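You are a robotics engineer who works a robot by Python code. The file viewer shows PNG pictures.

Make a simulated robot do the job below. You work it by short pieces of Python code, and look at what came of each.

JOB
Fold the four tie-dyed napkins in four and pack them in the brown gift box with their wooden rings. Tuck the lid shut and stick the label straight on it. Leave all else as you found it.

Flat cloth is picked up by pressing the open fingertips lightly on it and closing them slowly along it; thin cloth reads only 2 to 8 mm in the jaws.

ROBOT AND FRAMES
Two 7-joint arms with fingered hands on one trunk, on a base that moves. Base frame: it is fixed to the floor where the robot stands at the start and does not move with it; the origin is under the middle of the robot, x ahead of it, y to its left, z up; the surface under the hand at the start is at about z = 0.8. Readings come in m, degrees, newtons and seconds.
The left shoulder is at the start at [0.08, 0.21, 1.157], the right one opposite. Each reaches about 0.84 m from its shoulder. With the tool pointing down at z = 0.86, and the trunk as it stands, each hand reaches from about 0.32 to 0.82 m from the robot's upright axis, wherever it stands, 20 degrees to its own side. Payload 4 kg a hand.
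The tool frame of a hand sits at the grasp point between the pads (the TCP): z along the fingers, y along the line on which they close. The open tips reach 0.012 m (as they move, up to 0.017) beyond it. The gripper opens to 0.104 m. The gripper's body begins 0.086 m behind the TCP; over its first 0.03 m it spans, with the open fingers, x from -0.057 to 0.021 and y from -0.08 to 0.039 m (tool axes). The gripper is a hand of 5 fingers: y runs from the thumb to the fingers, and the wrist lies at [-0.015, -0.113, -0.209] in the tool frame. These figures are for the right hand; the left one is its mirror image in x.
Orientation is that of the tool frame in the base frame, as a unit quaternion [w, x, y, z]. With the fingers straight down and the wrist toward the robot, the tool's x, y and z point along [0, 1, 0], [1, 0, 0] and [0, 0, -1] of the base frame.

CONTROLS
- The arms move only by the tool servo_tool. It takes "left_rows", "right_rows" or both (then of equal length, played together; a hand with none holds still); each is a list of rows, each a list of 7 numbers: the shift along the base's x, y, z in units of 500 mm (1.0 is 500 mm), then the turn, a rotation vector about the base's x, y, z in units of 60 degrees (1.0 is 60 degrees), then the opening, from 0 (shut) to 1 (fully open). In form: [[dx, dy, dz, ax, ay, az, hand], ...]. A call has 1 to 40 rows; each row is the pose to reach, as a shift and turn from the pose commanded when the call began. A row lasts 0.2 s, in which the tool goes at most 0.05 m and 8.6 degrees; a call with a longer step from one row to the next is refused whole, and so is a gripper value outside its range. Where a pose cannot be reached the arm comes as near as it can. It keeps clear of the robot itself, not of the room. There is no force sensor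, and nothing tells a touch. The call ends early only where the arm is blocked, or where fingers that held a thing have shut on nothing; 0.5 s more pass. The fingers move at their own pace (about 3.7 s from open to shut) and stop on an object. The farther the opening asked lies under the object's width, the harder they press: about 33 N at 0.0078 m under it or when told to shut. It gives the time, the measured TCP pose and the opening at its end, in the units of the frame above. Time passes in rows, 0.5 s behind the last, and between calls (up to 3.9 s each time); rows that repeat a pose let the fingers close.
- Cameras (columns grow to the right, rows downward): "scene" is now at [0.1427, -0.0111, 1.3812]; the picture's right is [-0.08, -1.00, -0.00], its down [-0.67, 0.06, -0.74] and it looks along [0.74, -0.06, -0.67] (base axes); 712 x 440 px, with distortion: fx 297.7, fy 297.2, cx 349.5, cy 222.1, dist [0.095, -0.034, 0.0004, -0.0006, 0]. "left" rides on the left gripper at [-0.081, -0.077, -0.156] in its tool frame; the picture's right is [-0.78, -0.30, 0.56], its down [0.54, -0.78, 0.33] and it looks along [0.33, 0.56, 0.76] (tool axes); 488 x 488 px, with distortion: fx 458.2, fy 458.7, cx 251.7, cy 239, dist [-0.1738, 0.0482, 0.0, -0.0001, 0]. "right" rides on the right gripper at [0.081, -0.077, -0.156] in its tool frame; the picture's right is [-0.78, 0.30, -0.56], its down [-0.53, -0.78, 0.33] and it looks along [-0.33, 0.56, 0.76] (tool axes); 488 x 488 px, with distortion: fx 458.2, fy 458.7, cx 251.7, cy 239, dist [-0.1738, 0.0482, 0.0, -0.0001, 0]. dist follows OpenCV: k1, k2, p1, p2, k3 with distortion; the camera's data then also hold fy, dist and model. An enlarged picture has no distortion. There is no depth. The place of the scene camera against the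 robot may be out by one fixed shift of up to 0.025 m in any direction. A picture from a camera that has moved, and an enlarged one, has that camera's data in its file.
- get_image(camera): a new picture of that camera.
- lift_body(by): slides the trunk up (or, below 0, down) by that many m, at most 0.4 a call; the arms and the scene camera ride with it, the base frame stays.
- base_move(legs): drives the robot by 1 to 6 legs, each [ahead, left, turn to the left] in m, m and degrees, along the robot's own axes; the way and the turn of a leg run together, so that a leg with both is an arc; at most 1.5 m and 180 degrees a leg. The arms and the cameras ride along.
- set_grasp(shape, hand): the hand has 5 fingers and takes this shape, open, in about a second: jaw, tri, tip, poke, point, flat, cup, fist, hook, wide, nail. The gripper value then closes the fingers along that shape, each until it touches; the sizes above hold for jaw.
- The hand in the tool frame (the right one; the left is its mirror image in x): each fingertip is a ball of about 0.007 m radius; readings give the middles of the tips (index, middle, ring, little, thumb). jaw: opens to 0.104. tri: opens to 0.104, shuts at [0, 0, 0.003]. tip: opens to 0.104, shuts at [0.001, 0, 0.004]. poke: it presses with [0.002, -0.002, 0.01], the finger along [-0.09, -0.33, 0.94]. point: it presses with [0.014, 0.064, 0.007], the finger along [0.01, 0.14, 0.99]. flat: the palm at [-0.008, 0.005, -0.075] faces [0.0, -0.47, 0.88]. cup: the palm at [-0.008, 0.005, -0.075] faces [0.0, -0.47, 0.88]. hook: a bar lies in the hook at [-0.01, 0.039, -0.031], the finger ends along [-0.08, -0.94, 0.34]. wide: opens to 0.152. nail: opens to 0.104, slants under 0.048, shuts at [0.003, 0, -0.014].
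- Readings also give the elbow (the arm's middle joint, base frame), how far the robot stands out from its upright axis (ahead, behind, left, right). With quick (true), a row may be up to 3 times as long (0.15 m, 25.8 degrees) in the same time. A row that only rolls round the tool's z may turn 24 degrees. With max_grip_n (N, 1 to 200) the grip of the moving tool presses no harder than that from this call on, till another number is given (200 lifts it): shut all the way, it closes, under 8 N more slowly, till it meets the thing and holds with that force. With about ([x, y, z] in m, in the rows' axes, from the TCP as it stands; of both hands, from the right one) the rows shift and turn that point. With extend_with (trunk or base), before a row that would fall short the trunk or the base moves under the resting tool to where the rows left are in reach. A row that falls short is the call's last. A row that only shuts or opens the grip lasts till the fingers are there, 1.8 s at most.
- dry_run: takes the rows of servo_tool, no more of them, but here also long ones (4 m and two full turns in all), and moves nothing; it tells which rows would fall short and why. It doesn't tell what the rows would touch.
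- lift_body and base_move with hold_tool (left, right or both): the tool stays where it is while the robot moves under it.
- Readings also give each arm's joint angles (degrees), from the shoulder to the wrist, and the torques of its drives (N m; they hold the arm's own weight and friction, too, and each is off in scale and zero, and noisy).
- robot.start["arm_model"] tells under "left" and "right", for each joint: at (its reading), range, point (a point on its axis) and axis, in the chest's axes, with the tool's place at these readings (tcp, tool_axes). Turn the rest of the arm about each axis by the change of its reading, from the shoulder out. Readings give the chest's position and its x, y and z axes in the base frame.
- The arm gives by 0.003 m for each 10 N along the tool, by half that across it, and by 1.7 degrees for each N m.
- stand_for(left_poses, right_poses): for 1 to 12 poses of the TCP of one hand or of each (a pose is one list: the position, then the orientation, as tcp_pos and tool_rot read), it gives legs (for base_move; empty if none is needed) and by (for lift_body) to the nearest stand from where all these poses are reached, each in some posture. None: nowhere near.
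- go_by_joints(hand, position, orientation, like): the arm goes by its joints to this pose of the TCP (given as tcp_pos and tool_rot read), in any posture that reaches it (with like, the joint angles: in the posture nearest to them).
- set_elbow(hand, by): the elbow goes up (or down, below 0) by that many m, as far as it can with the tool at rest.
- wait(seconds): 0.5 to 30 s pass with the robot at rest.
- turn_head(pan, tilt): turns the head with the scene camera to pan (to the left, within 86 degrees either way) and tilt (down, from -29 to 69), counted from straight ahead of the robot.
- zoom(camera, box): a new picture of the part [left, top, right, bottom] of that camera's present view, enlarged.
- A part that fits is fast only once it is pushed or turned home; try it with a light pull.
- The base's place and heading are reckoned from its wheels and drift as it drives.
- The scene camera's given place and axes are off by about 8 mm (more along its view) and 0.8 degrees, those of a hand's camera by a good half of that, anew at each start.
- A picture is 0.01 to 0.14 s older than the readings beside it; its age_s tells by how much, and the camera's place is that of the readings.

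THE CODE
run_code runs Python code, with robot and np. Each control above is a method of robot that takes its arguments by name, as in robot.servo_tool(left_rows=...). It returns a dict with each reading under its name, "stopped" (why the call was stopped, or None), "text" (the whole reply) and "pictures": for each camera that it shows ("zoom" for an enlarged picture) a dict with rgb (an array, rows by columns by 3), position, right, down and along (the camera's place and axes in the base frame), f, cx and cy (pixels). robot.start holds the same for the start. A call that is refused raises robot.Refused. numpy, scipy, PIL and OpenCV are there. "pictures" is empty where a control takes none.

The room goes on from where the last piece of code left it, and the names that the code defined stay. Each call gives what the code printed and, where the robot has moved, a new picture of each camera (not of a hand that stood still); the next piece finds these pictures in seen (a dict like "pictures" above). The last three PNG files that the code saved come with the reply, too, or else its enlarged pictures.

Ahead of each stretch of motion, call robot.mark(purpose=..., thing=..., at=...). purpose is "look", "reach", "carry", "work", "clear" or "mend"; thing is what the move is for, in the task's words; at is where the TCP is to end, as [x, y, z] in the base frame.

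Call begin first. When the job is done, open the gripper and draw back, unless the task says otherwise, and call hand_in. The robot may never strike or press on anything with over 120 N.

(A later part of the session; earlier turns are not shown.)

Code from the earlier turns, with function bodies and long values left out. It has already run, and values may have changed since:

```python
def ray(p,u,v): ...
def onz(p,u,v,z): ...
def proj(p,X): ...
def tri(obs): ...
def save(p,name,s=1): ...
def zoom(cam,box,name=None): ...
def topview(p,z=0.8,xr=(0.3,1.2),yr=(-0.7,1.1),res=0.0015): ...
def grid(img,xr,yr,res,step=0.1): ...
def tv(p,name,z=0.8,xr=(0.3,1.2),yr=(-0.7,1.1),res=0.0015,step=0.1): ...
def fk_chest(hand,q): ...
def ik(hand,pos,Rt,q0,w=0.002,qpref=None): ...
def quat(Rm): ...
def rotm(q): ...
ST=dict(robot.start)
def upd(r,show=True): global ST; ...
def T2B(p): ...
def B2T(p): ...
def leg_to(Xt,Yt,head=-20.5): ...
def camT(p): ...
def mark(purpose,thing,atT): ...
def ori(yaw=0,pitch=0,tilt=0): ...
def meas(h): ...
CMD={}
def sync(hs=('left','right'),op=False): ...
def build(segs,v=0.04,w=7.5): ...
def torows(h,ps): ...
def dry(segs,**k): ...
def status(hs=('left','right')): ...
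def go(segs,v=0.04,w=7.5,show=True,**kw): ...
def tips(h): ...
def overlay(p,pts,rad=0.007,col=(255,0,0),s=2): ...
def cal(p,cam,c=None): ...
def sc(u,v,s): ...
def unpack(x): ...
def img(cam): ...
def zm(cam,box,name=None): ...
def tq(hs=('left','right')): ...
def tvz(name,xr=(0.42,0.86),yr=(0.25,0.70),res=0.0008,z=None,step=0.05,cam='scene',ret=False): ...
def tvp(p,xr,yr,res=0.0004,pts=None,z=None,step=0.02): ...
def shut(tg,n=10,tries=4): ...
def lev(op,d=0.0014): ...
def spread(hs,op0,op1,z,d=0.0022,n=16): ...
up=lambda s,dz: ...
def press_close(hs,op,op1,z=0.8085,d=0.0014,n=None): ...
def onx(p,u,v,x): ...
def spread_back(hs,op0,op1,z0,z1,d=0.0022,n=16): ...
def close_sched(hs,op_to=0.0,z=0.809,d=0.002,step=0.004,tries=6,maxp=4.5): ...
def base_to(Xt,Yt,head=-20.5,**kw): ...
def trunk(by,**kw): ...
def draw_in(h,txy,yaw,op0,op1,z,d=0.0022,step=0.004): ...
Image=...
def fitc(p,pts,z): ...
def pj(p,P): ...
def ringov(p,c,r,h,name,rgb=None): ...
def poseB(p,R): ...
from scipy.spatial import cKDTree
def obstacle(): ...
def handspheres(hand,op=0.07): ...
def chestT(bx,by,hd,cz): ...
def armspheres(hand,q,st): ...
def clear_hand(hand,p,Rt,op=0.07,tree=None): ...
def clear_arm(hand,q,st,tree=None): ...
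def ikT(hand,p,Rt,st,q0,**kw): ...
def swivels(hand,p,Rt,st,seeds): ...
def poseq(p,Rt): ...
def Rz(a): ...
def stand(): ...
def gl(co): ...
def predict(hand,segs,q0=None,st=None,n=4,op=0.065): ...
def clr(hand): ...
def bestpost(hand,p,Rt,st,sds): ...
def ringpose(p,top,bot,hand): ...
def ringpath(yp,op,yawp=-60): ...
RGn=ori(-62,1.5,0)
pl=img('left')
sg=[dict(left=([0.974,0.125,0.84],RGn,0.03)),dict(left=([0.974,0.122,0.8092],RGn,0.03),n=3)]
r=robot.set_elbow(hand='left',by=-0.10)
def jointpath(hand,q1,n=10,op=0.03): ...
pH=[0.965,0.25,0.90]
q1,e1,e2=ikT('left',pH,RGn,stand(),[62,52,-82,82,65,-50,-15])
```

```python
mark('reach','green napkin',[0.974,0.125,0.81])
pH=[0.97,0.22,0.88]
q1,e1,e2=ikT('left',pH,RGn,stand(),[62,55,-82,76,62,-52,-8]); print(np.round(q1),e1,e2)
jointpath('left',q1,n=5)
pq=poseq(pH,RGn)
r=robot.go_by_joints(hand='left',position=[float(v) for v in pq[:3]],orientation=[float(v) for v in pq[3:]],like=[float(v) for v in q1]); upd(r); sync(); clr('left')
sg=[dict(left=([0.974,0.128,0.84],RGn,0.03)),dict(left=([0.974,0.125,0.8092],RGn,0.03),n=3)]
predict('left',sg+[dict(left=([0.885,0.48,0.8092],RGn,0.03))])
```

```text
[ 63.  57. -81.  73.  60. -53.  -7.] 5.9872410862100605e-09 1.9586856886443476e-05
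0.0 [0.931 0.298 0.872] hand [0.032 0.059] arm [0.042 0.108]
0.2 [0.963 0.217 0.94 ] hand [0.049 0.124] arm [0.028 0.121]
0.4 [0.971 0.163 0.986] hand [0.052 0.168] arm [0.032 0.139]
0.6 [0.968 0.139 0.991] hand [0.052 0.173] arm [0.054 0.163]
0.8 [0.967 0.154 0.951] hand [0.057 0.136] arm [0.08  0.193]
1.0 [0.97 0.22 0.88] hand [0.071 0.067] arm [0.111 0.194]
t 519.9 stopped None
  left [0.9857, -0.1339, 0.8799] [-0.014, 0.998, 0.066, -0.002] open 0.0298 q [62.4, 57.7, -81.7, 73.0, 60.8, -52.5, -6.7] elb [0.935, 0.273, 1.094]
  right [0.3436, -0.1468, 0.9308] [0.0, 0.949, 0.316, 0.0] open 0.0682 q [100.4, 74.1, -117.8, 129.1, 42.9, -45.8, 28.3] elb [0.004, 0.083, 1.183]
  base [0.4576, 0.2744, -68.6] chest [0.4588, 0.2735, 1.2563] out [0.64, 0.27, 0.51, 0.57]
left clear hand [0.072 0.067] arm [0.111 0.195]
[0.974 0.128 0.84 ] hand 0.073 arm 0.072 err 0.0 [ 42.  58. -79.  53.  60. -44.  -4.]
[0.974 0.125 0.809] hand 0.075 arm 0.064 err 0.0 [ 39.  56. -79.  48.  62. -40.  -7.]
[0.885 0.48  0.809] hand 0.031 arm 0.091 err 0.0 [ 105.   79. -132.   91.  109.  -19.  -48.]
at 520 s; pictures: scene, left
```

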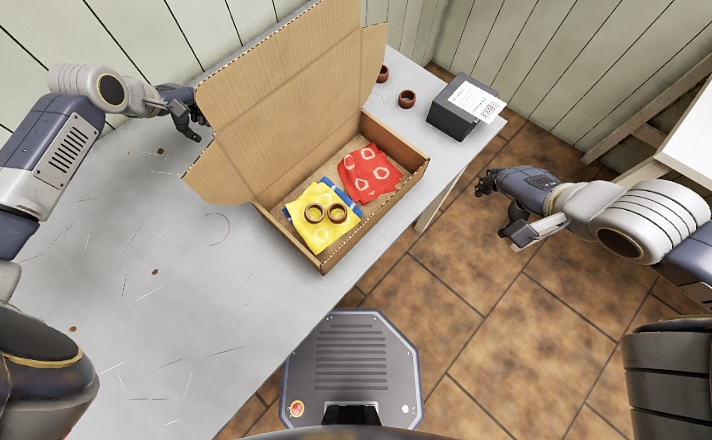

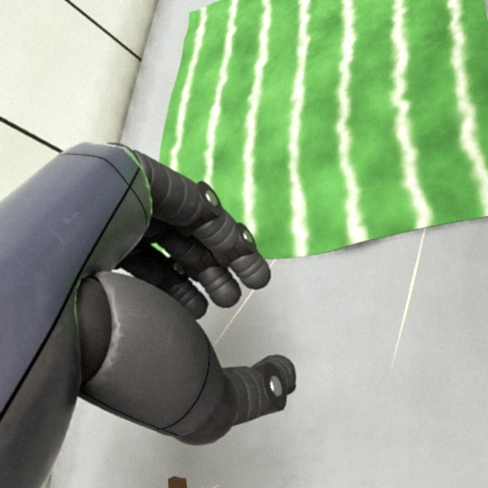

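```python
sg=[dict(left=([0.975,0.135,0.835],RGn,0.03)),dict(left=([0.975,0.13,0.8092],RGn,0.03),n=3)]
drag=[dict(left=([0.968,0.165,0.8092],RGn,0.03),n=2),dict(left=([0.906,0.47,0.8092],RGn,0.03),v=0.025)]
d=dry(sg+drag)
if 'every row' in d['text']:
    r=go(sg); print(tips('left')); clr('left')
    mark('carry','green napkin',[0.85,0.74,0.81])
    r=go(drag); clr('left')
```

```text
21 rows: every row is in reach
left fingertips at the last pose, as now bent (base frame): [[1.01, 0.101, 0.805], [1.027, 0.103, 0.805], [1.043, 0.104, 0.808], [1.058, 0.105, 0.821], [1.01, 0.146, 0.807]]
t 521.6 6 rows
  left T [0.9748 0.1293 0.8115] err [-0.0002 -0.0007  0.0023] rot err [-0.2 -0.1 -0. ] open 0.0298 q [40.5, 56.4, -78.8, 48.9, 62.0, -40.5, -7.6] elb [0.79  0.489 1.086]
[[0.9783 0.1086 0.808 ]
 [0.995  0.1159 0.808 ]
 [1.0092 0.1213 0.8096]
 [1.0226 0.1281 0.8236]
 [0.9631 0.15   0.8092]]
left clear hand [ 0.076 -0.001] arm [0.067 0.127]
t 525.1 15 rows
  left T [0.9066 0.4689 0.8125] err [ 0.0006 -0.0011  0.0033] rot err [-0.4 -0.2  0.1] open 0.0298 q [106.7, 70.6, -120.5, 87.2, 96.8, -29.4, -43.2] elb [0.675 0.754 1.166]
left clear hand [ 0.14 -0.  ] arm [0.209 0.126]
at 525 s; pictures: scene, left
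```

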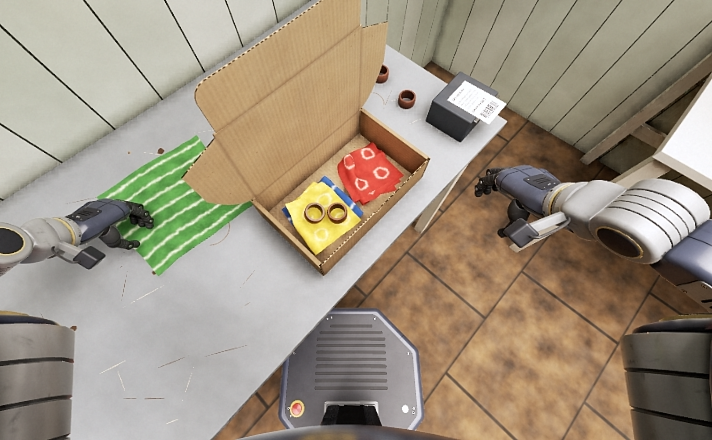

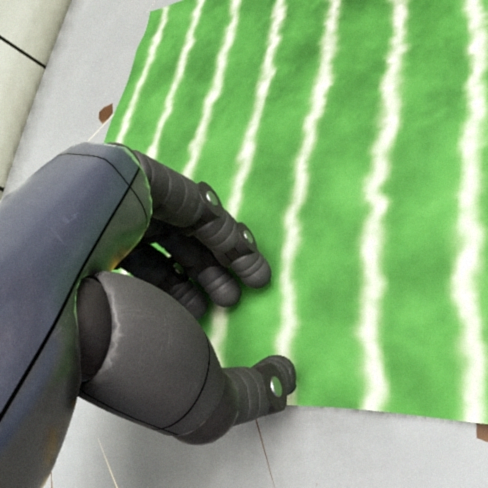

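```python
mark('carry','green napkin',[0.80,0.77,0.81])
s0=stand()
base_to(s0[0]-0.105,s0[1]+0.30,head=ST['robot x, y, heading'][2])
status()
```

```text
base [0.2298 0.7176] -68.8 None
  left T [0.8062 0.7605 0.812 ] err [0. 0. 0.] rot err [0. 0. 0.] open 0.031 q [106.6, 70.8, -120.6, 87.1, 96.8, -29.4, -43.0] elb [0.578 1.048 1.167]
  right T [0.2676 0.279  0.931 ] err [0. 0. 0.] rot err [0. 0. 0.] open 0.0682 q [100.1, 74.1, -117.6, 129.0, 43.0, -45.9, 28.4] elb [-0.13   0.379  1.183]
at 528 s; pictures: scene, right, left
```

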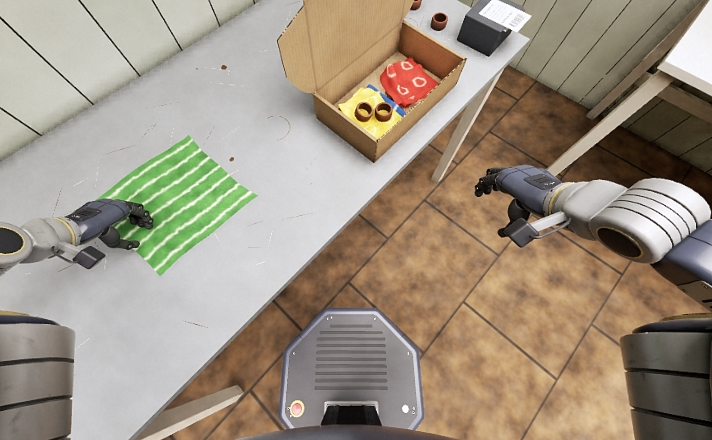

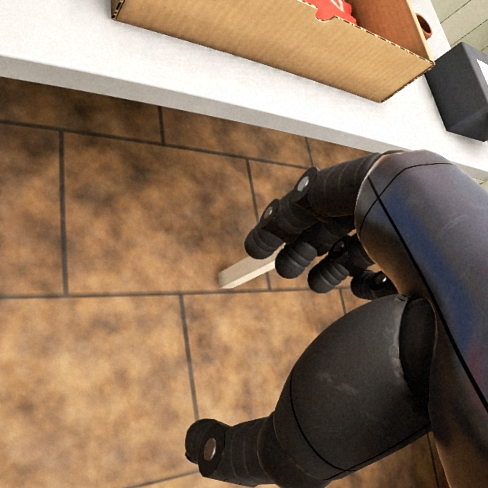

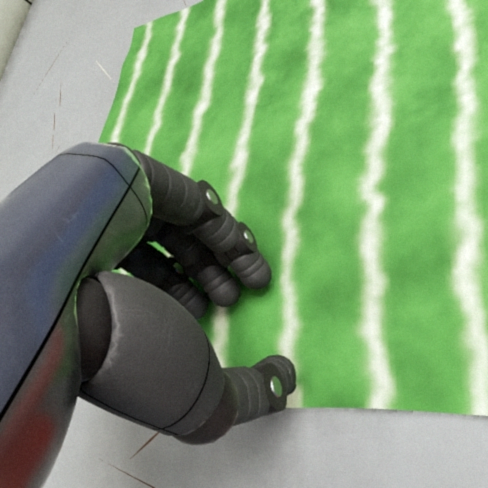

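```python
mark('reach','green napkin',[0.82,0.75,0.90])
trunk(0.09)
base_to(0.275,0.655,head=-20.5,hold_tool='left')
r=robot.turn_head(pan=0,tilt=50); upd(r); sync()
status(); print(stand())
tvz('/tmp/t.png',xr=(0.62,1.02),yr=(0.46,0.86),res=0.0007,step=0.02)
```

```text
chest z 1.3453 None
base [0.2803 0.6521] -18.9 None
t 538.2 stopped None
  left [1.0273, 0.4418, 0.9013] [-0.01, 0.997, 0.072, -0.003] open 0.0291 q [38.9, 65.0, -105.9, 68.7, 95.6, -36.9, -41.2] elb [0.887, 0.796, 1.223]
  right [0.7351, 0.1503, 1.0208] [0.0, 0.731, 0.682, 0.0] open 0.0682 q [100.4, 74.2, -117.5, 129.2, 43.1, -46.0, 28.3] elb [0.338, 0.0449, 1.272]
  base [0.4908, 0.5127, -18.9] chest [0.4932, 0.5125, 1.3453] out [0.6, 0.27, 0.46, 0.57]
  left T [0.8075 0.7736 0.9013] err [0. 0. 0.] rot err [0. 0. 0.] open 0.0291 q [38.9, 65.0, -105.9, 68.7, 95.6, -36.9, -41.2] elb [0.552 1.056 1.223]
  right T [0.6359 0.3982 1.0208] err [0. 0. 0.] rot err [0. 0. 0.] open 0.0682 q [100.4, 74.2, -117.5, 129.2, 43.1, -46.0, 28.3] elb [0.301 0.16  1.272]
(np.float64(0.28016738611138453), np.float64(0.6521136141498001), 1.6000000000000014, 1.3453)
at 538 s; pictures: scene, right, left, t.png
```

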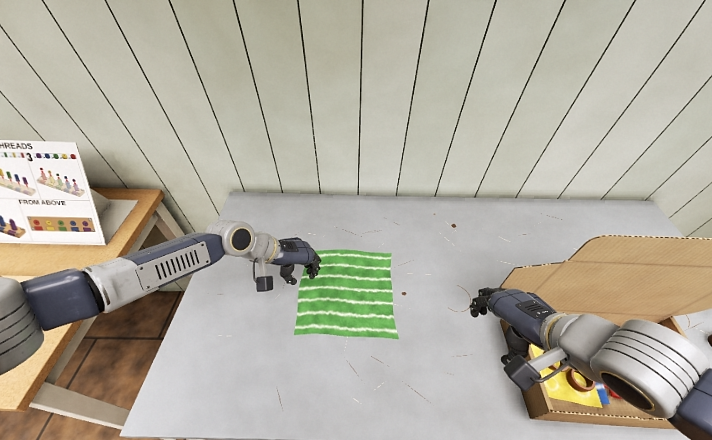

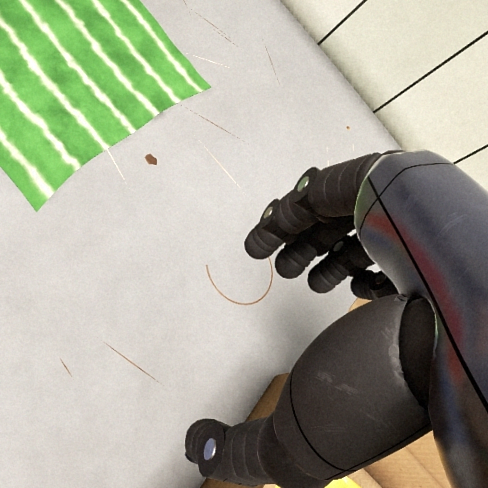

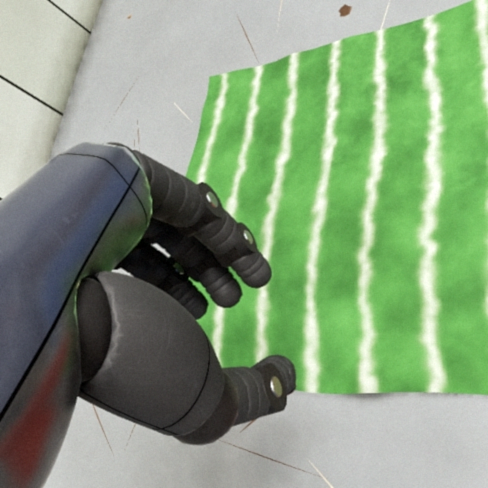

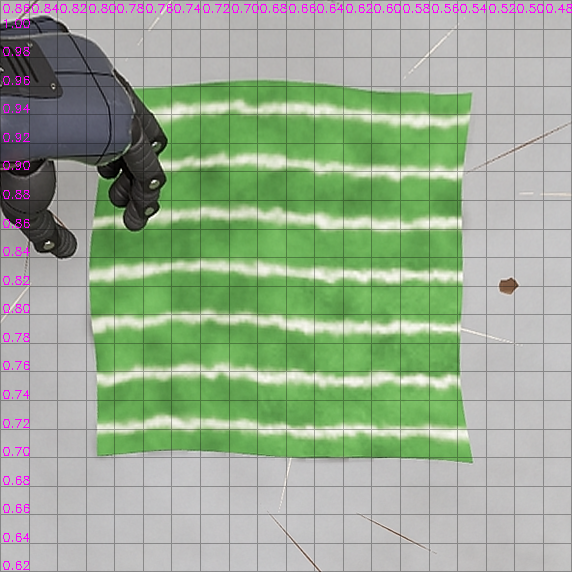

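```python
OB=cKDTree(obstacle()+np.array([0.006,0,0]))
hs={'left':([0.833,0.754],-14),'right':([0.831,0.578],14)}
hov,prs,cl=press_close(hs,0.07,0.04,z=0.8088,d=0.0016)
hv={h:([hov[h][0][0],hov[h][0][1],0.845],hov[h][1],0.07) for h in hs}
predict('right',[hv]); predict('left',[hv])
d=dry([hv,prs])
if 'every row' in d['text']:
    mark('reach','green napkin',[0.83,0.666,0.81])
    r=go([hv]); clr('right')
    for h in hs:
        p_=img(h); T=tips(h).copy()
        y0=hs[h][0][1]
        Image.fromarray(tvp(p_,(0.68,0.98),(y0-0.2,y0+0.07) if h=='left' else (y0-0.07,y0+0.2),res=0.0005,z=0.802,pts=T)).save(f'/tmp/t_{h}.png')
```

```text
[0.831 0.578 0.845] hand 0.065 arm 0.105 err 0.0 [ 35.  44. -95.  70.  17. -43.  49.]
[0.833 0.754 0.845] hand 0.324 arm 0.415 err 0.0 [ 33.  43. -91.  68.  20. -41.  41.]
12 rows: every row is in reach
left fingertips at the last pose, as now bent (base frame): [[1.059, 0.398, 0.805], [1.069, 0.412, 0.805], [1.079, 0.425, 0.808], [1.088, 0.437, 0.821], [1.026, 0.428, 0.805]]
right fingertips at the last pose, as now bent (base frame): [[1.024, 0.252, 0.806], [1.022, 0.235, 0.806], [1.02, 0.218, 0.81], [1.02, 0.204, 0.823], [0.939, 0.256, 0.805]]
t 540.4 8 rows
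  left T [0.8326 0.7548 0.8451] err [-0.0004  0.0008  0.0001] rot err [ 0.3 -0.1  0. ] open 0.0701 q [33.7, 47.2, -98.2, 69.1, 20.8, -40.0, 48.5] elb [0.526 1.008 1.143]
  right T [0.8295 0.5783 0.8447] err [-0.0015  0.0003 -0.0003] rot err [ 0.1  0.2 -0.1] open 0.0682 q [34.6, 41.5, -92.0, 70.5, 16.2, -43.8, 45.8] elb [0.52  0.319 1.121]
right clear hand [0.165 0.032] arm [0.11  0.158]
at 540 s; pictures: scene, right, left, t_left.png, t_right.png
```

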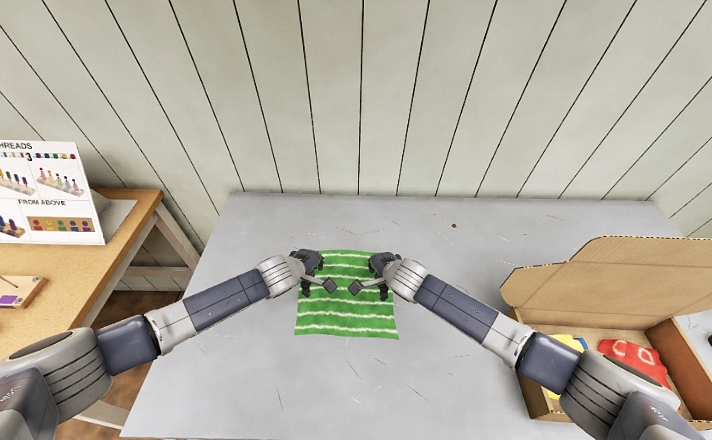

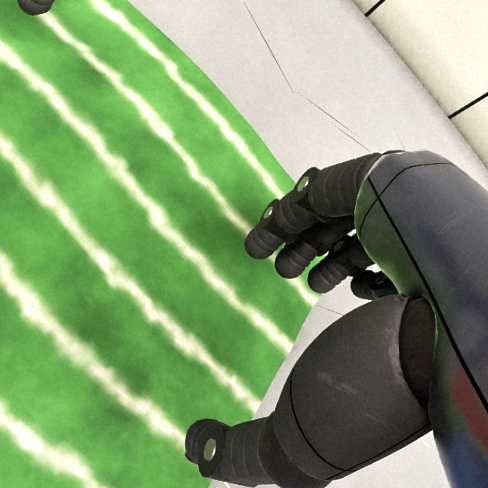

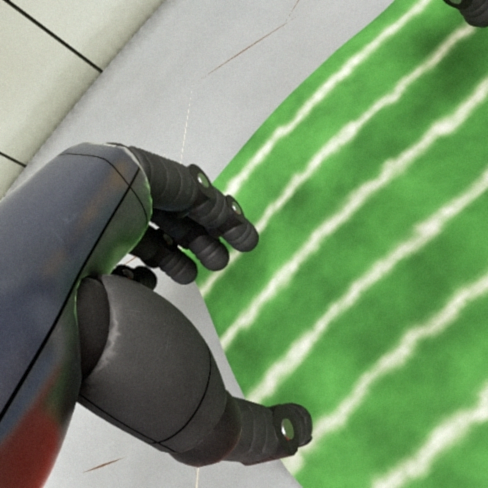

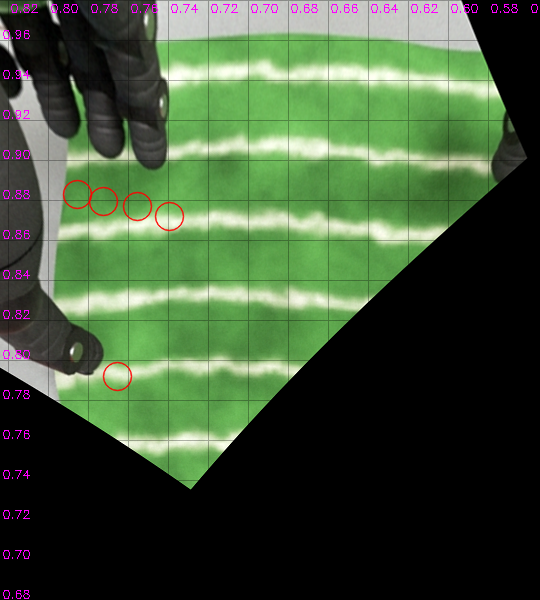

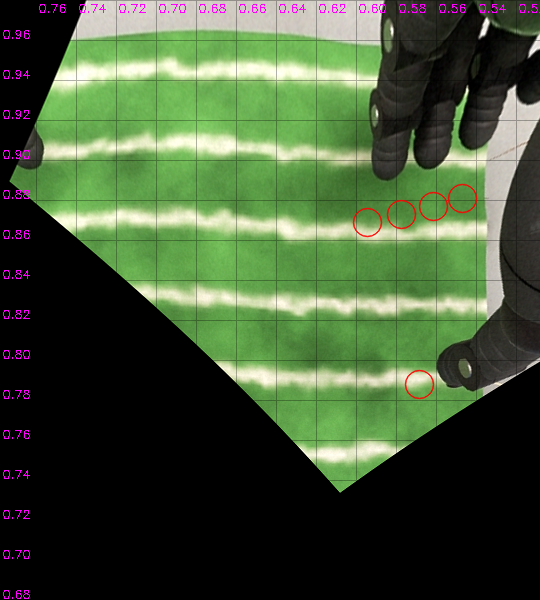

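```python
r=go([prs])
mark('work','green napkin',[0.83,0.666,0.81])
close_sched(hs,op_to=0.038,z=0.8088,d=0.0016)
for h in hs: print(tips(h)[[0,1,4]])
tvz('/tmp/t.png',xr=(0.66,0.98),yr=(0.48,0.86),res=0.0006,step=0.02)
```

```text
t 541.7 4 rows
  left T [0.8327 0.7541 0.8117] err [-0.0003  0.0001  0.0029] rot err [0.2 0.  0. ] open 0.0693 q [30.4, 45.0, -98.2, 61.6, 19.0, -34.5, 49.9] elb [0.527 0.995 1.136]
  right T [0.8307 0.5789 0.8121] err [-0.0003  0.0009  0.0033] rot err [ 0.   0.1 -0.1] open 0.0682 q [31.4, 39.2, -90.8, 63.1, 14.0, -38.1, 46.6] elb [0.518 0.333 1.114]
  left T [0.8337 0.7543 0.8112] err [0.0007 0.0003 0.0024] rot err [-0.2  0.1  0. ] open 0.0319 q [31.0, 44.6, -98.2, 61.7, 18.2, -33.6, 50.2] elb [0.524 0.996 1.134]
  right T [0.831  0.5789 0.8102] err [-0.      0.0009  0.0014] rot err [ 0.1  0.  -0.1] open 0.0211 q [31.8, 38.6, -90.8, 63.2, 12.5, -37.5, 47.2] elb [0.516 0.333 1.111]
[[0.8556 0.7427 0.8082]
 [0.8605 0.7596 0.8082]
 [0.8144 0.7587 0.8082]]
[[0.842  0.5882 0.8083]
 [0.8496 0.5724 0.8091]
 [0.8238 0.5778 0.8107]]
at 544 s; pictures: scene, right, left, t.png
```

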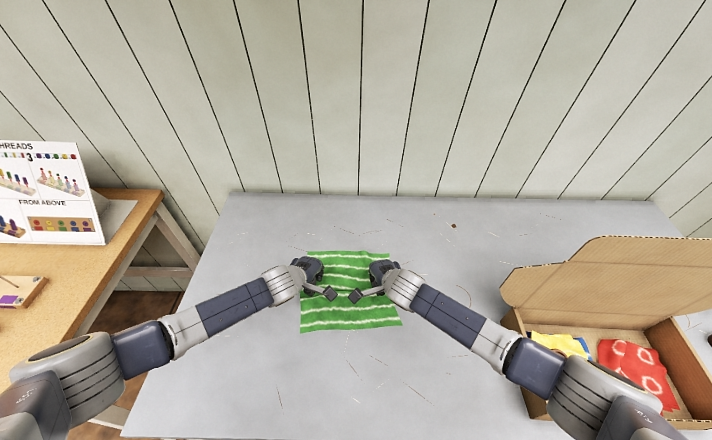

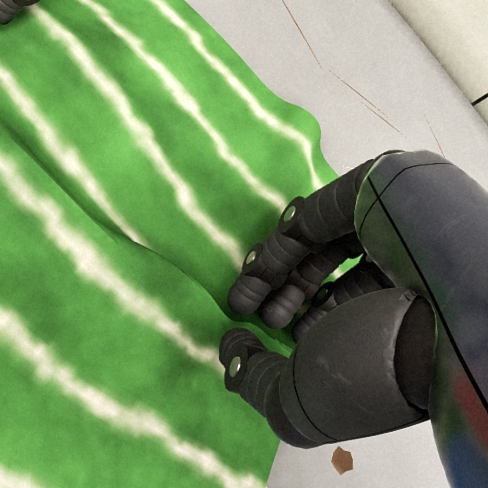

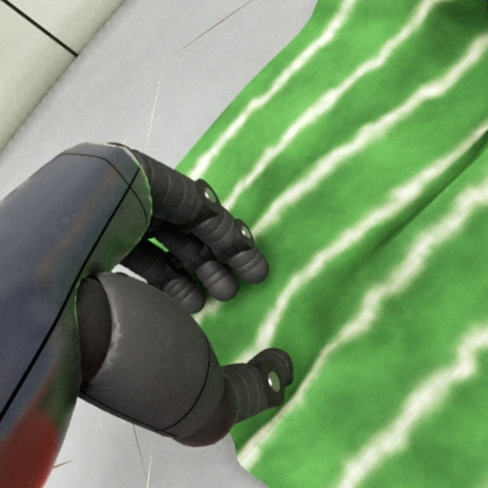

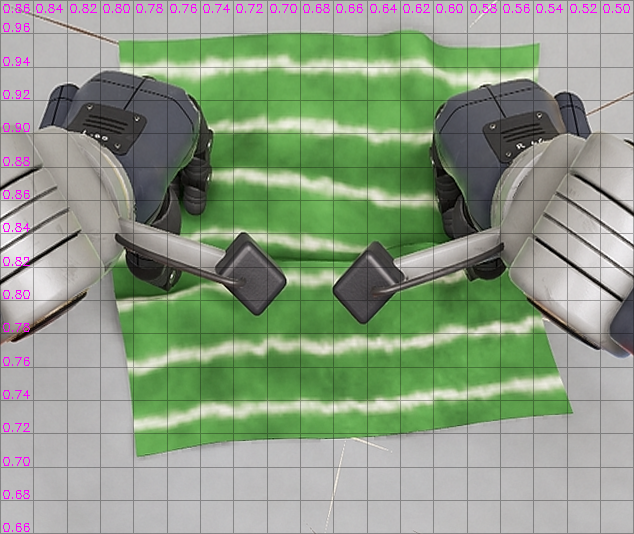

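```python
close_sched({'right':hs['right']},op_to=0.0,z=0.8088,d=0.0016)
mark('mend','green napkin',[0.83,0.754,0.81])
Rl=CMD['left'][1]
r=go([dict(left=([0.833,0.754,0.83],Rl,0.034),n=2),dict(left=([0.83,0.754,0.84],Rl,0.068),right=([0.831,0.578,0.82],CMD['right'][1],0.0),n=3)])
tvz('/tmp/t.png',xr=(0.66,0.98),yr=(0.48,0.86),res=0.0006,step=0.02)
```

```text
stall at [0.0106]
  right T [0.8307 0.5795 0.8113] err [-0.0003  0.0015  0.0023] rot err [ 0.  -0.1  0. ] open 0.0034 q [34.1, 36.8, -91.7, 64.5, 6.7, -35.4, 50.2] elb [0.505 0.331 1.105]
t 549.5 5 rows
  left T [0.8315 0.7545 0.8431] err [0.0015 0.0005 0.0031] rot err [-0.1  0.2  0. ] open 0.0674 q [34.2, 46.7, -98.3, 69.1, 20.2, -39.2, 48.5] elb [0.523 1.009 1.142]
  right T [0.832  0.5786 0.8192] err [ 0.001   0.0006 -0.0008] rot err [-0.2  0.1 -0.1] open 0.0027 q [34.7, 37.4, -91.8, 66.3, 7.8, -37.2, 49.3] elb [0.506 0.328 1.107]
at 549 s; pictures: scene, right, left, t.png
```

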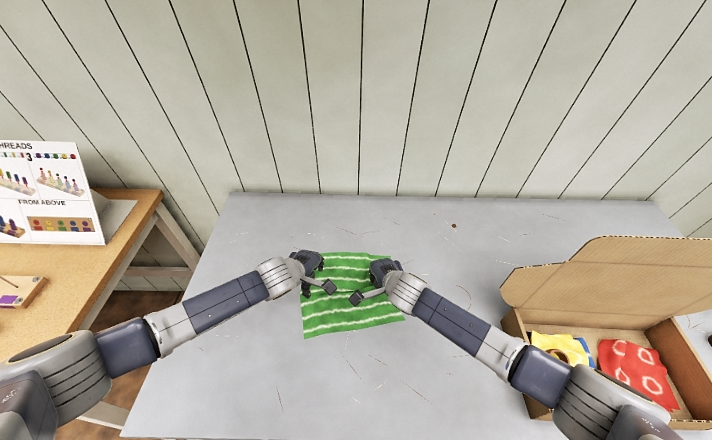

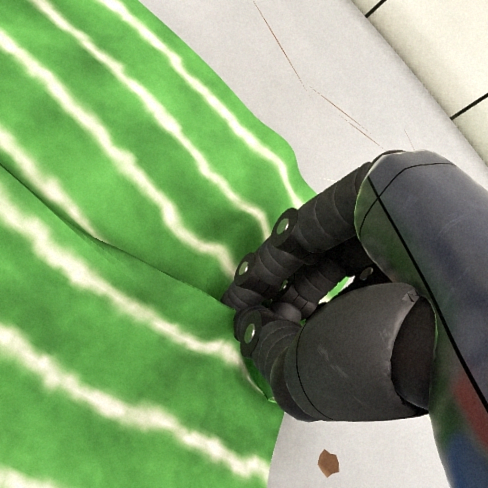

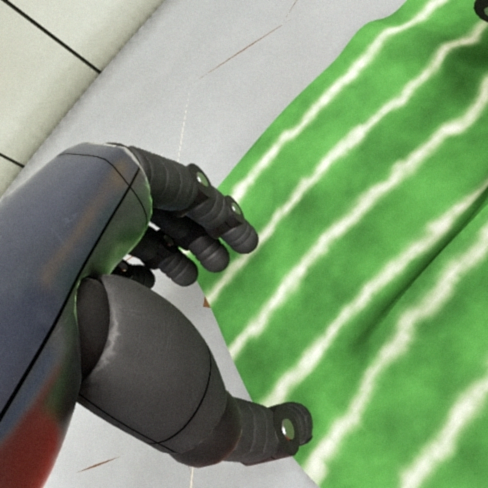

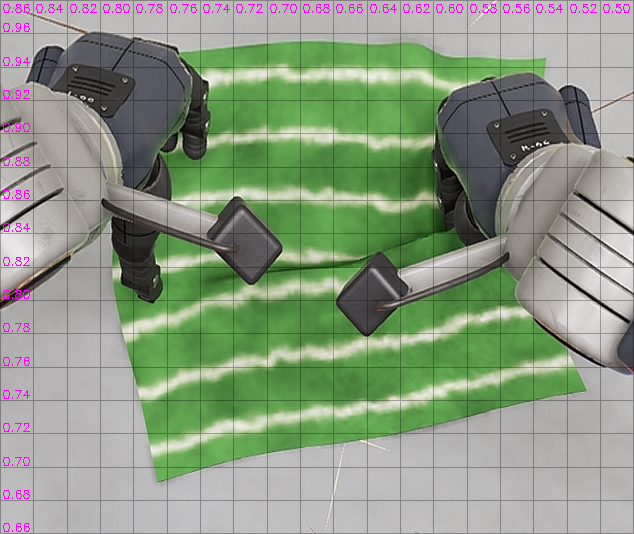

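```python
r=go([dict(right=([0.828,0.578,0.842],CMD['right'][1],0.0),n=3)])
tvz('/tmp/t.png',xr=(0.66,0.98),yr=(0.48,0.86),res=0.0006,step=0.02)
p_=img('left'); T=tips('left').copy()
Image.fromarray(tvp(p_,(0.68,0.98),(0.56,0.83),res=0.0005,z=0.803,pts=T)).save('/tmp/t_left.png')
```

```text
t 550.5 3 rows
  right T [0.8284 0.5786 0.8417] err [ 0.0004  0.0006 -0.0003] rot err [-0.2  0.1 -0.1] open 0.0027 q [37.2, 38.1, -92.3, 71.6, 9.0, -41.2, 47.7] elb [0.503 0.319 1.11 ]
at 550 s; pictures: scene, right, t.png, t_left.png
```

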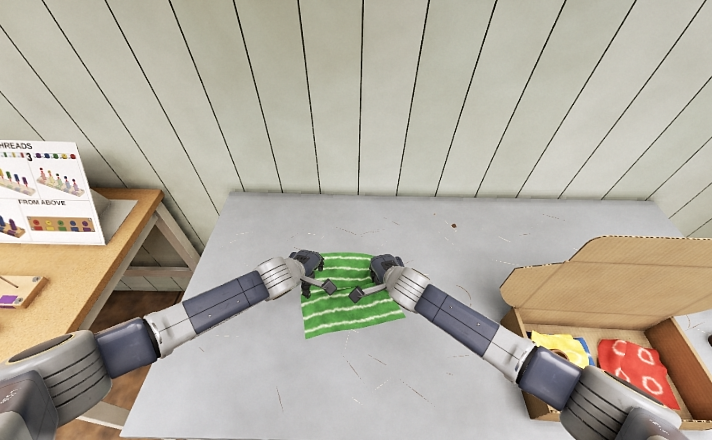

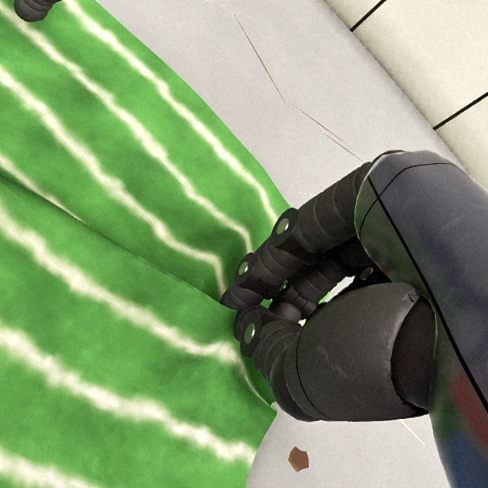

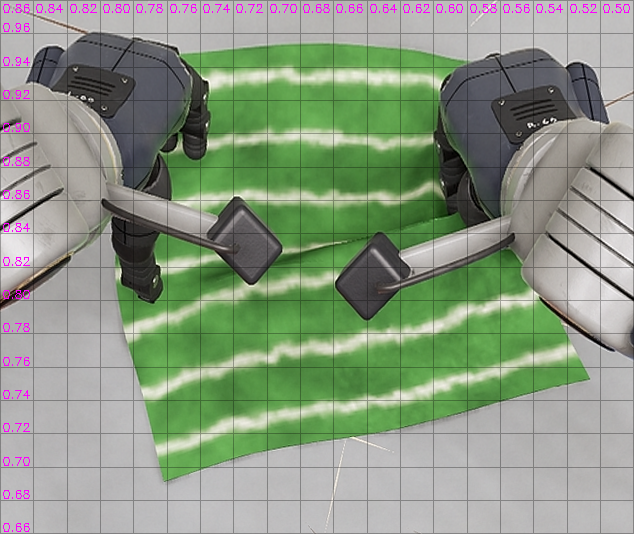

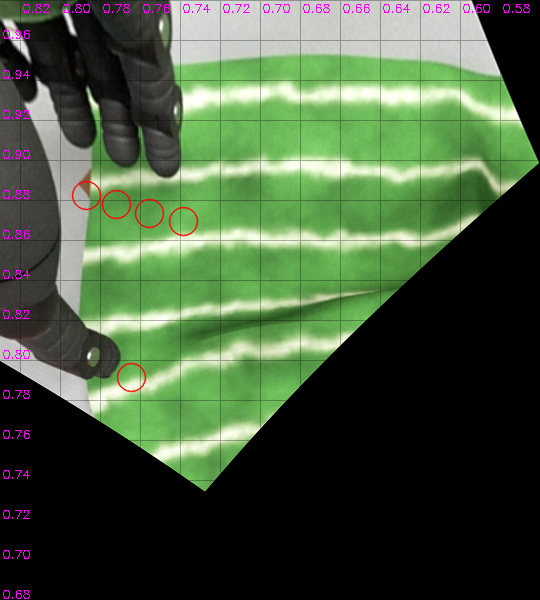

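```python
hl={'left':([0.821,0.749],-12)}
hov,prs,cl=press_close(hl,0.068,0.04,z=0.8093,d=0.0016)
r=go([hov,prs]); print(tips('left')[[0,1,2,4]])
mark('work','green napkin',[0.821,0.749,0.81])
close_sched(hl,op_to=0.036,z=0.8093,d=0.0016,step=0.003)
print(tips('left')[[0,1,2,4]])
tvz('/tmp/t.png',xr=(0.66,0.98),yr=(0.48,0.86),res=0.0006,step=0.02)
```

```text
t 552.0 5 rows
  left T [0.8223 0.749  0.8123] err [ 0.0013 -0.      0.003 ] rot err [-0.3  0.3 -0. ] open 0.0674 q [31.9, 42.9, -97.7, 64.6, 15.0, -37.4, 53.0] elb [0.517 0.994 1.128]
[[0.8607 0.7342 0.8089]
 [0.8641 0.7511 0.8092]
 [0.8681 0.7677 0.8116]
 [0.7817 0.7576 0.8072]]
  left T [0.8226 0.749  0.813 ] err [0.0016 0.     0.0035] rot err [-0.2  0.3 -0. ] open 0.0365 q [32.2, 42.6, -97.7, 64.8, 14.1, -37.4, 53.3] elb [0.515 0.994 1.127]
[[0.8455 0.7379 0.8096]
 [0.8495 0.7546 0.8103]
 [0.8533 0.7702 0.8122]
 [0.7987 0.7539 0.8104]]
at 556 s; pictures: scene, left, t.png
```

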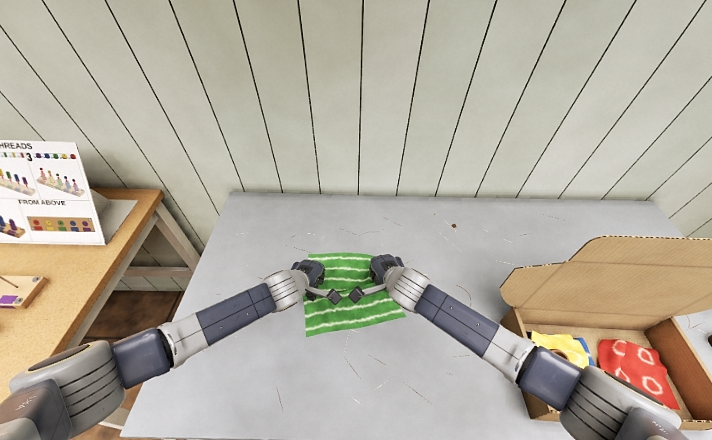

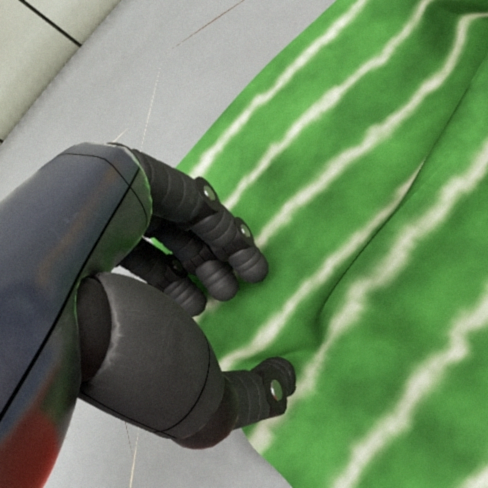

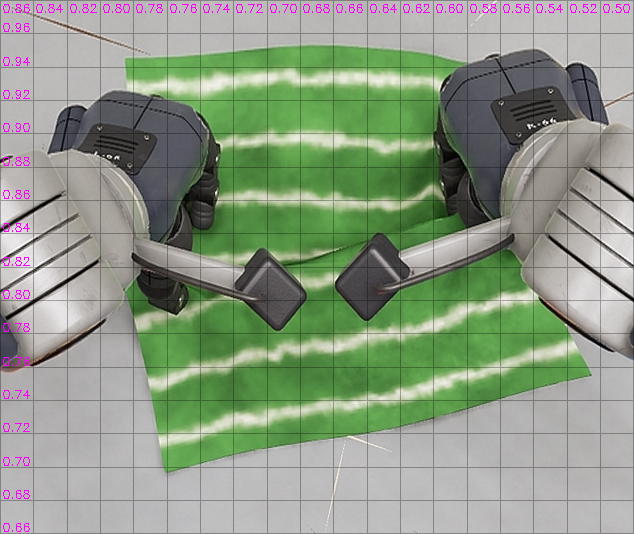

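```python
yv=np.array([np.cos(np.radians(-12)),np.sin(np.radians(-12))])
c0=np.array([0.821,0.749]); op0=0.036
sg=[]
for op in np.arange(0.033,0.0179,-0.003):
    c=c0+yv*(op0-op)/2
    sg.append(dict(left=([c[0],c[1],0.809],ori(-12,lev(op,0.0012),0),op),n=1))
print(lev(0.036,0.0016),lev(0.02,0.0012))
r=go(sg); print(tips('left')[[0,1,2,4]])
zm('left',[170,200,400,460],'/tmp/z.png')
tvz('/tmp/t.png',xr=(0.66,0.98),yr=(0.48,0.86),res=0.0006,step=0.02)
```

```text
-1.8328395059420597 -2.021364940356015
t 558.2 6 rows
  left T [0.8315 0.7479 0.8122] err [0.0017 0.0007 0.0032] rot err [ 0.1  0.3 -0. ] open 0.0171 q [30.3, 43.1, -96.5, 62.7, 14.5, -36.4, 53.2] elb [0.521 0.99  1.128]
[[0.845  0.7384 0.8092]
 [0.8486 0.7561 0.8097]
 [0.8507 0.7713 0.8124]
 [0.8188 0.7505 0.8096]]
at 558 s; pictures: scene, left, z.png, t.png
```

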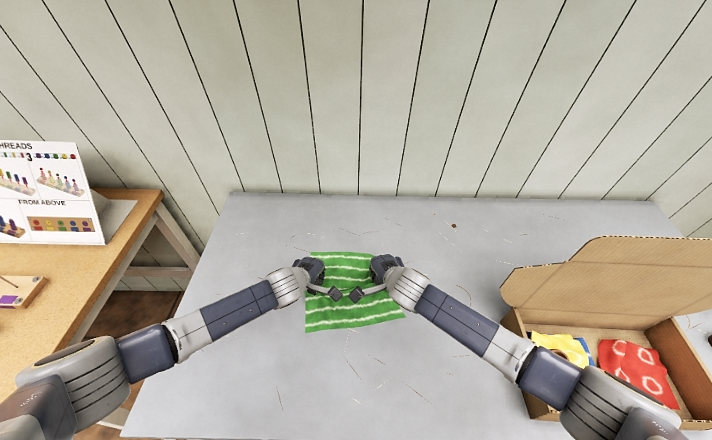

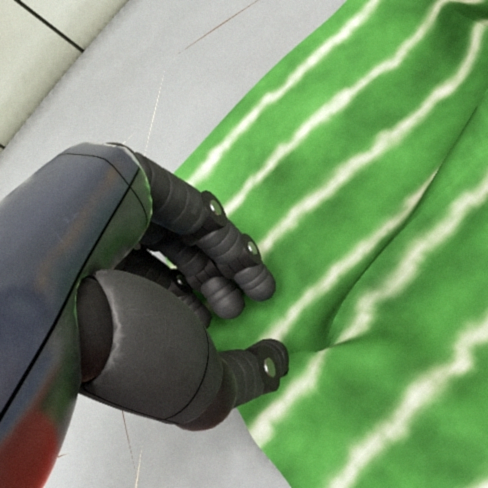

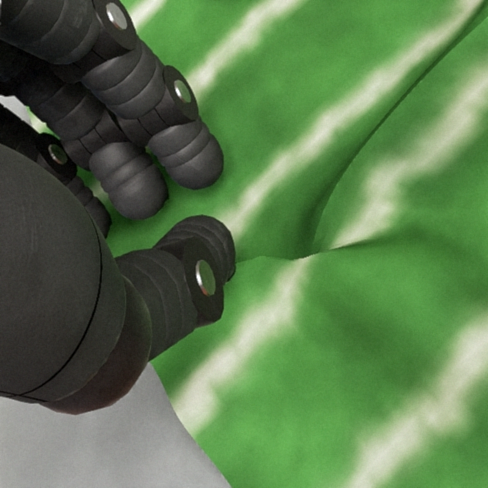

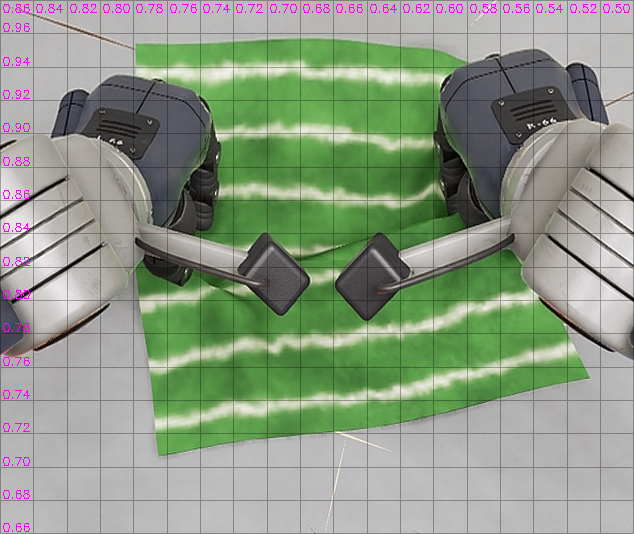

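```python
mark('mend','green napkin',[0.825,0.755,0.85])
r=go([dict(left=([0.83,0.749,0.835],ori(-12,-1,0),0.022),n=2),dict(left=([0.825,0.76,0.86],ori(-14,-1,0),0.066),right=([0.828,0.578,0.895],CMD['right'][1],0.0),n=4)])
tvz('/tmp/t.png',xr=(0.66,0.98),yr=(0.48,0.86),res=0.0006,step=0.02)
p_=img('left'); T=tips('left').copy()
Image.fromarray(tvp(p_,(0.68,0.98),(0.56,0.83),res=0.0005,z=0.805,pts=T)).save('/tmp/t_left.png')
```

```text
t 560.0 6 rows
  left T [0.8266 0.7605 0.8631] err [0.0016 0.0005 0.0031] rot err [-0.3  0.2  0.2] open 0.0657 q [37.0, 48.7, -99.4, 74.0, 22.6, -42.4, 47.8] elb [0.521 1.021 1.15 ]
  right T [0.829  0.5783 0.8947] err [ 0.001   0.0003 -0.0003] rot err [-0.2  0.1 -0.1] open 0.0027 q [39.4, 42.3, -92.0, 81.0, 13.9, -49.3, 45.9] elb [0.511 0.304 1.123]
at 560 s; pictures: scene, right, left, t.png, t_left.png
```

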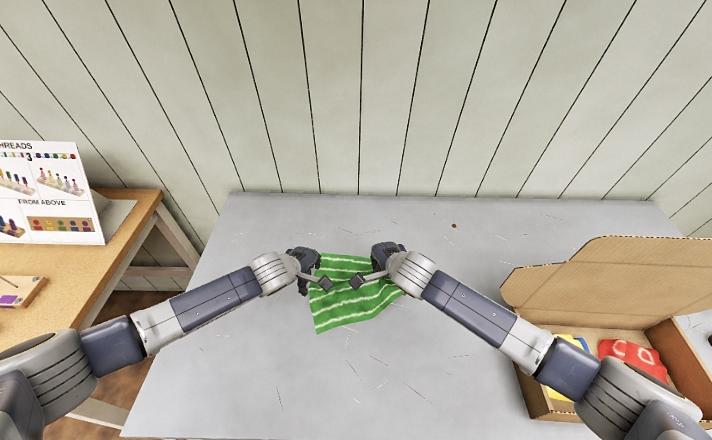

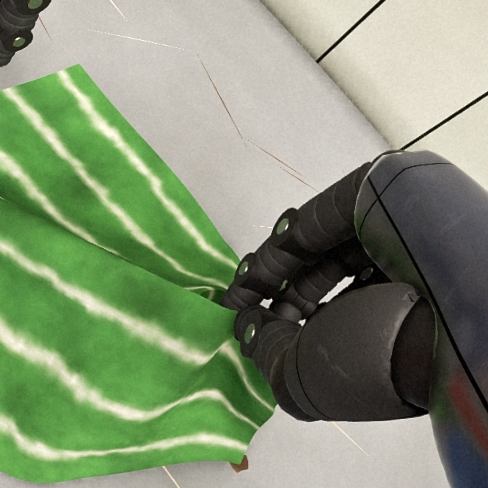

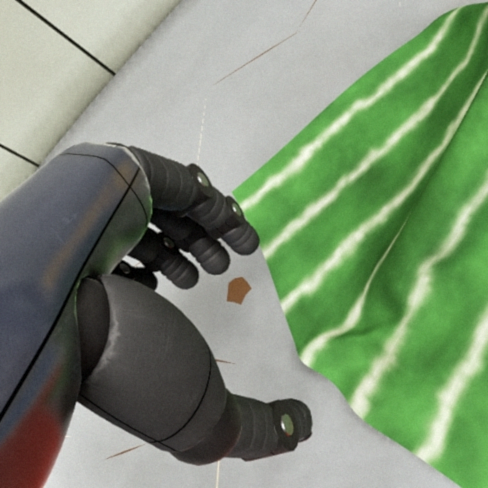

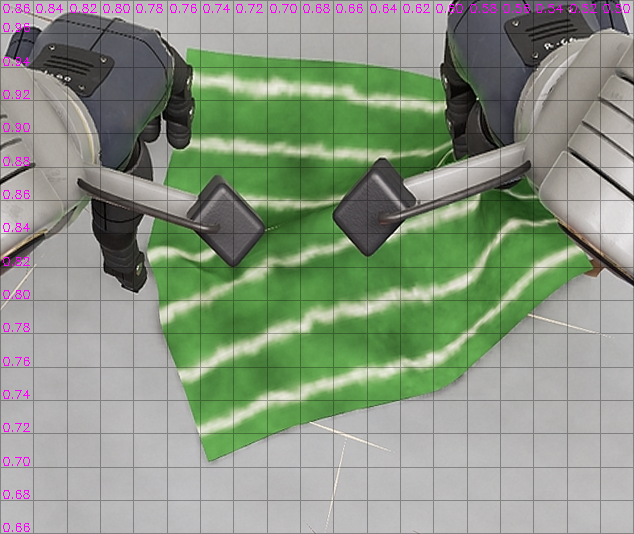

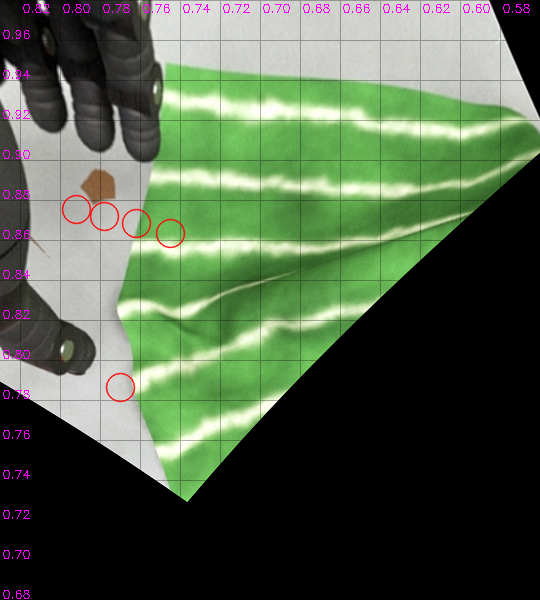

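```python
hl={'left':([0.825,0.727],-14)}
hov,prs,cl=press_close(hl,0.06,0.04,z=0.8093,d=0.0016)
mark('reach','green napkin',[0.825,0.727,0.81])
r=go([dict(left=([0.825,0.745,0.833],hov['left'][1],0.06),n=2),dict(left=([0.825,0.727,0.826],hov['left'][1],0.06),n=1),prs]); print(tips('left')[[0,1,2,4]])
mark('work','green napkin',[0.825,0.727,0.81])
close_sched(hl,op_to=0.027,z=0.8093,d=0.0016,step=0.003)
print(tips('left')[[0,1,2,4]])
zm('left',[170,200,400,460],'/tmp/z.png')
tvz('/tmp/t.png',xr=(0.66,0.98),yr=(0.48,0.86),res=0.0006,step=0.02)
```

```text
t 562.3 7 rows
  left T [0.826  0.7282 0.8124] err [0.001  0.0012 0.0031] rot err [-0.1  0.4  0.2] open 0.06 q [27.3, 43.6, -96.3, 62.5, 16.1, -37.1, 53.0] elb [0.528 0.982 1.13 ]
[[0.8603 0.7139 0.8087]
 [0.8649 0.7302 0.8086]
 [0.8685 0.7461 0.8129]
 [0.7892 0.7373 0.8089]]
  left T [0.8262 0.7277 0.813 ] err [0.0012 0.0007 0.0035] rot err [0.1 0.3 0.2] open 0.0274 q [27.7, 42.9, -96.2, 62.9, 14.1, -37.0, 53.8] elb [0.525 0.982 1.127]
[[0.8448 0.7169 0.8096]
 [0.8494 0.7341 0.8094]
 [0.8517 0.7498 0.8136]
 [0.8046 0.7331 0.809 ]]
at 566 s; pictures: scene, left, z.png, t.png
```

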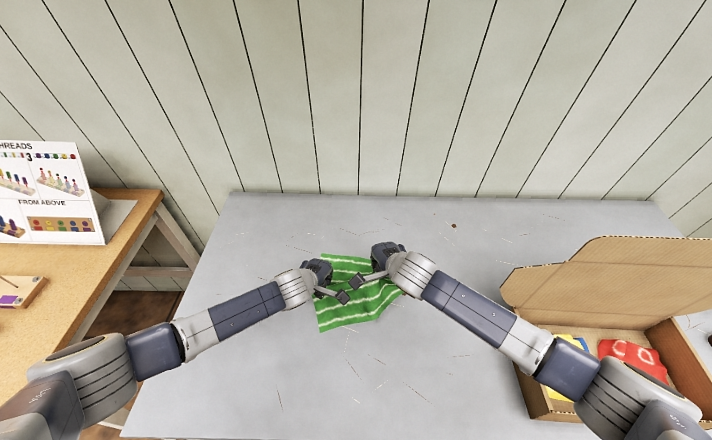

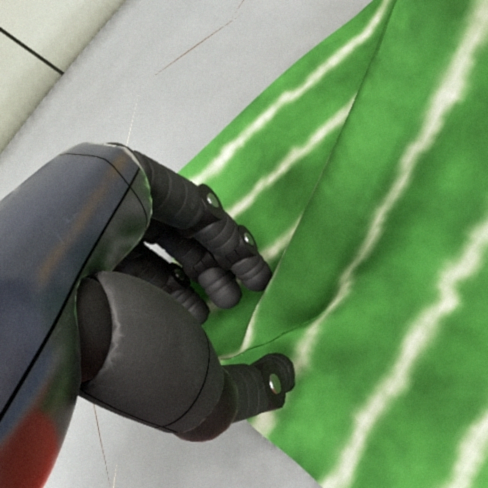

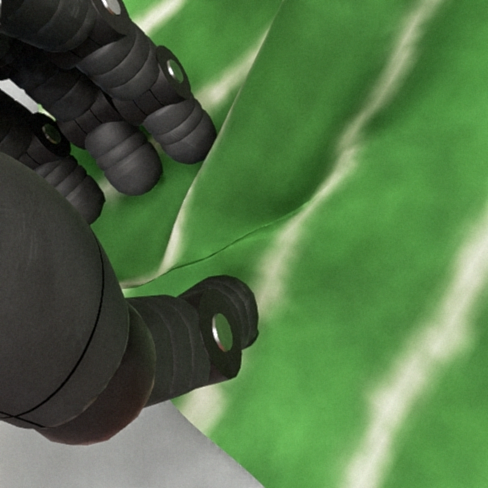

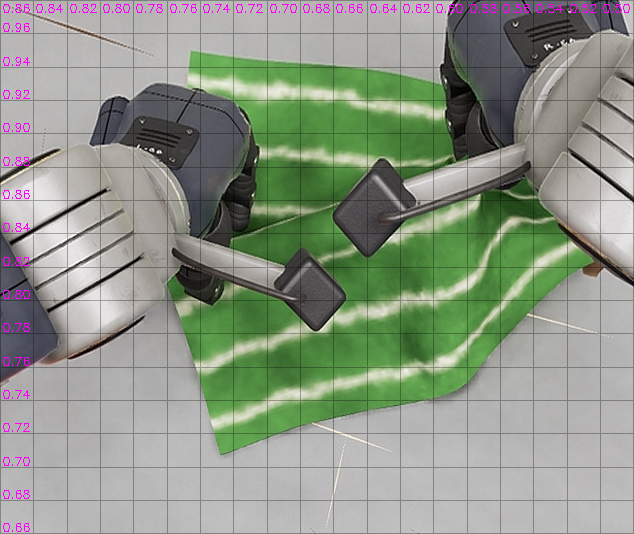

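```python
close_sched(hl,op_to=0.0,z=0.8093,d=0.0016,step=0.003)
print(tips('left')[[0,1,2,4]])
mark('work','green napkin',[0.78,0.666,0.955])
r=go([dict(left=([0.825,0.737,0.84],ori(-14,-1,0),0.0),n=2),dict(left=([0.825,0.752,0.895],ori(-14,-1,0),0.0),n=3)])
zm('scene',[280,235,430,345],'/tmp/z.png')
```

```text
left T [0.8263 0.7276 0.8129] err [0.0013 0.0006 0.0036] rot err [-0.3  0.1  0.2] open 0.0019 q [29.8, 40.7, -95.9, 63.8, 8.2, -35.1, 55.9] elb [0.514 0.984 1.119]
[[0.8364 0.7182 0.8091]
 [0.8382 0.7378 0.8097]
 [0.8361 0.7533 0.8122]
 [0.8328 0.7276 0.8181]]
t 569.7 5 rows
  left T [0.8254 0.7525 0.8987] err [0.0004 0.0005 0.0037] rot err [-0.2 -0.   0.2] open 0.0017 q [37.1, 51.0, -97.3, 79.7, 24.4, -48.3, 47.5] elb [0.527 1.027 1.158]
at 570 s; pictures: scene, left, z.png
```

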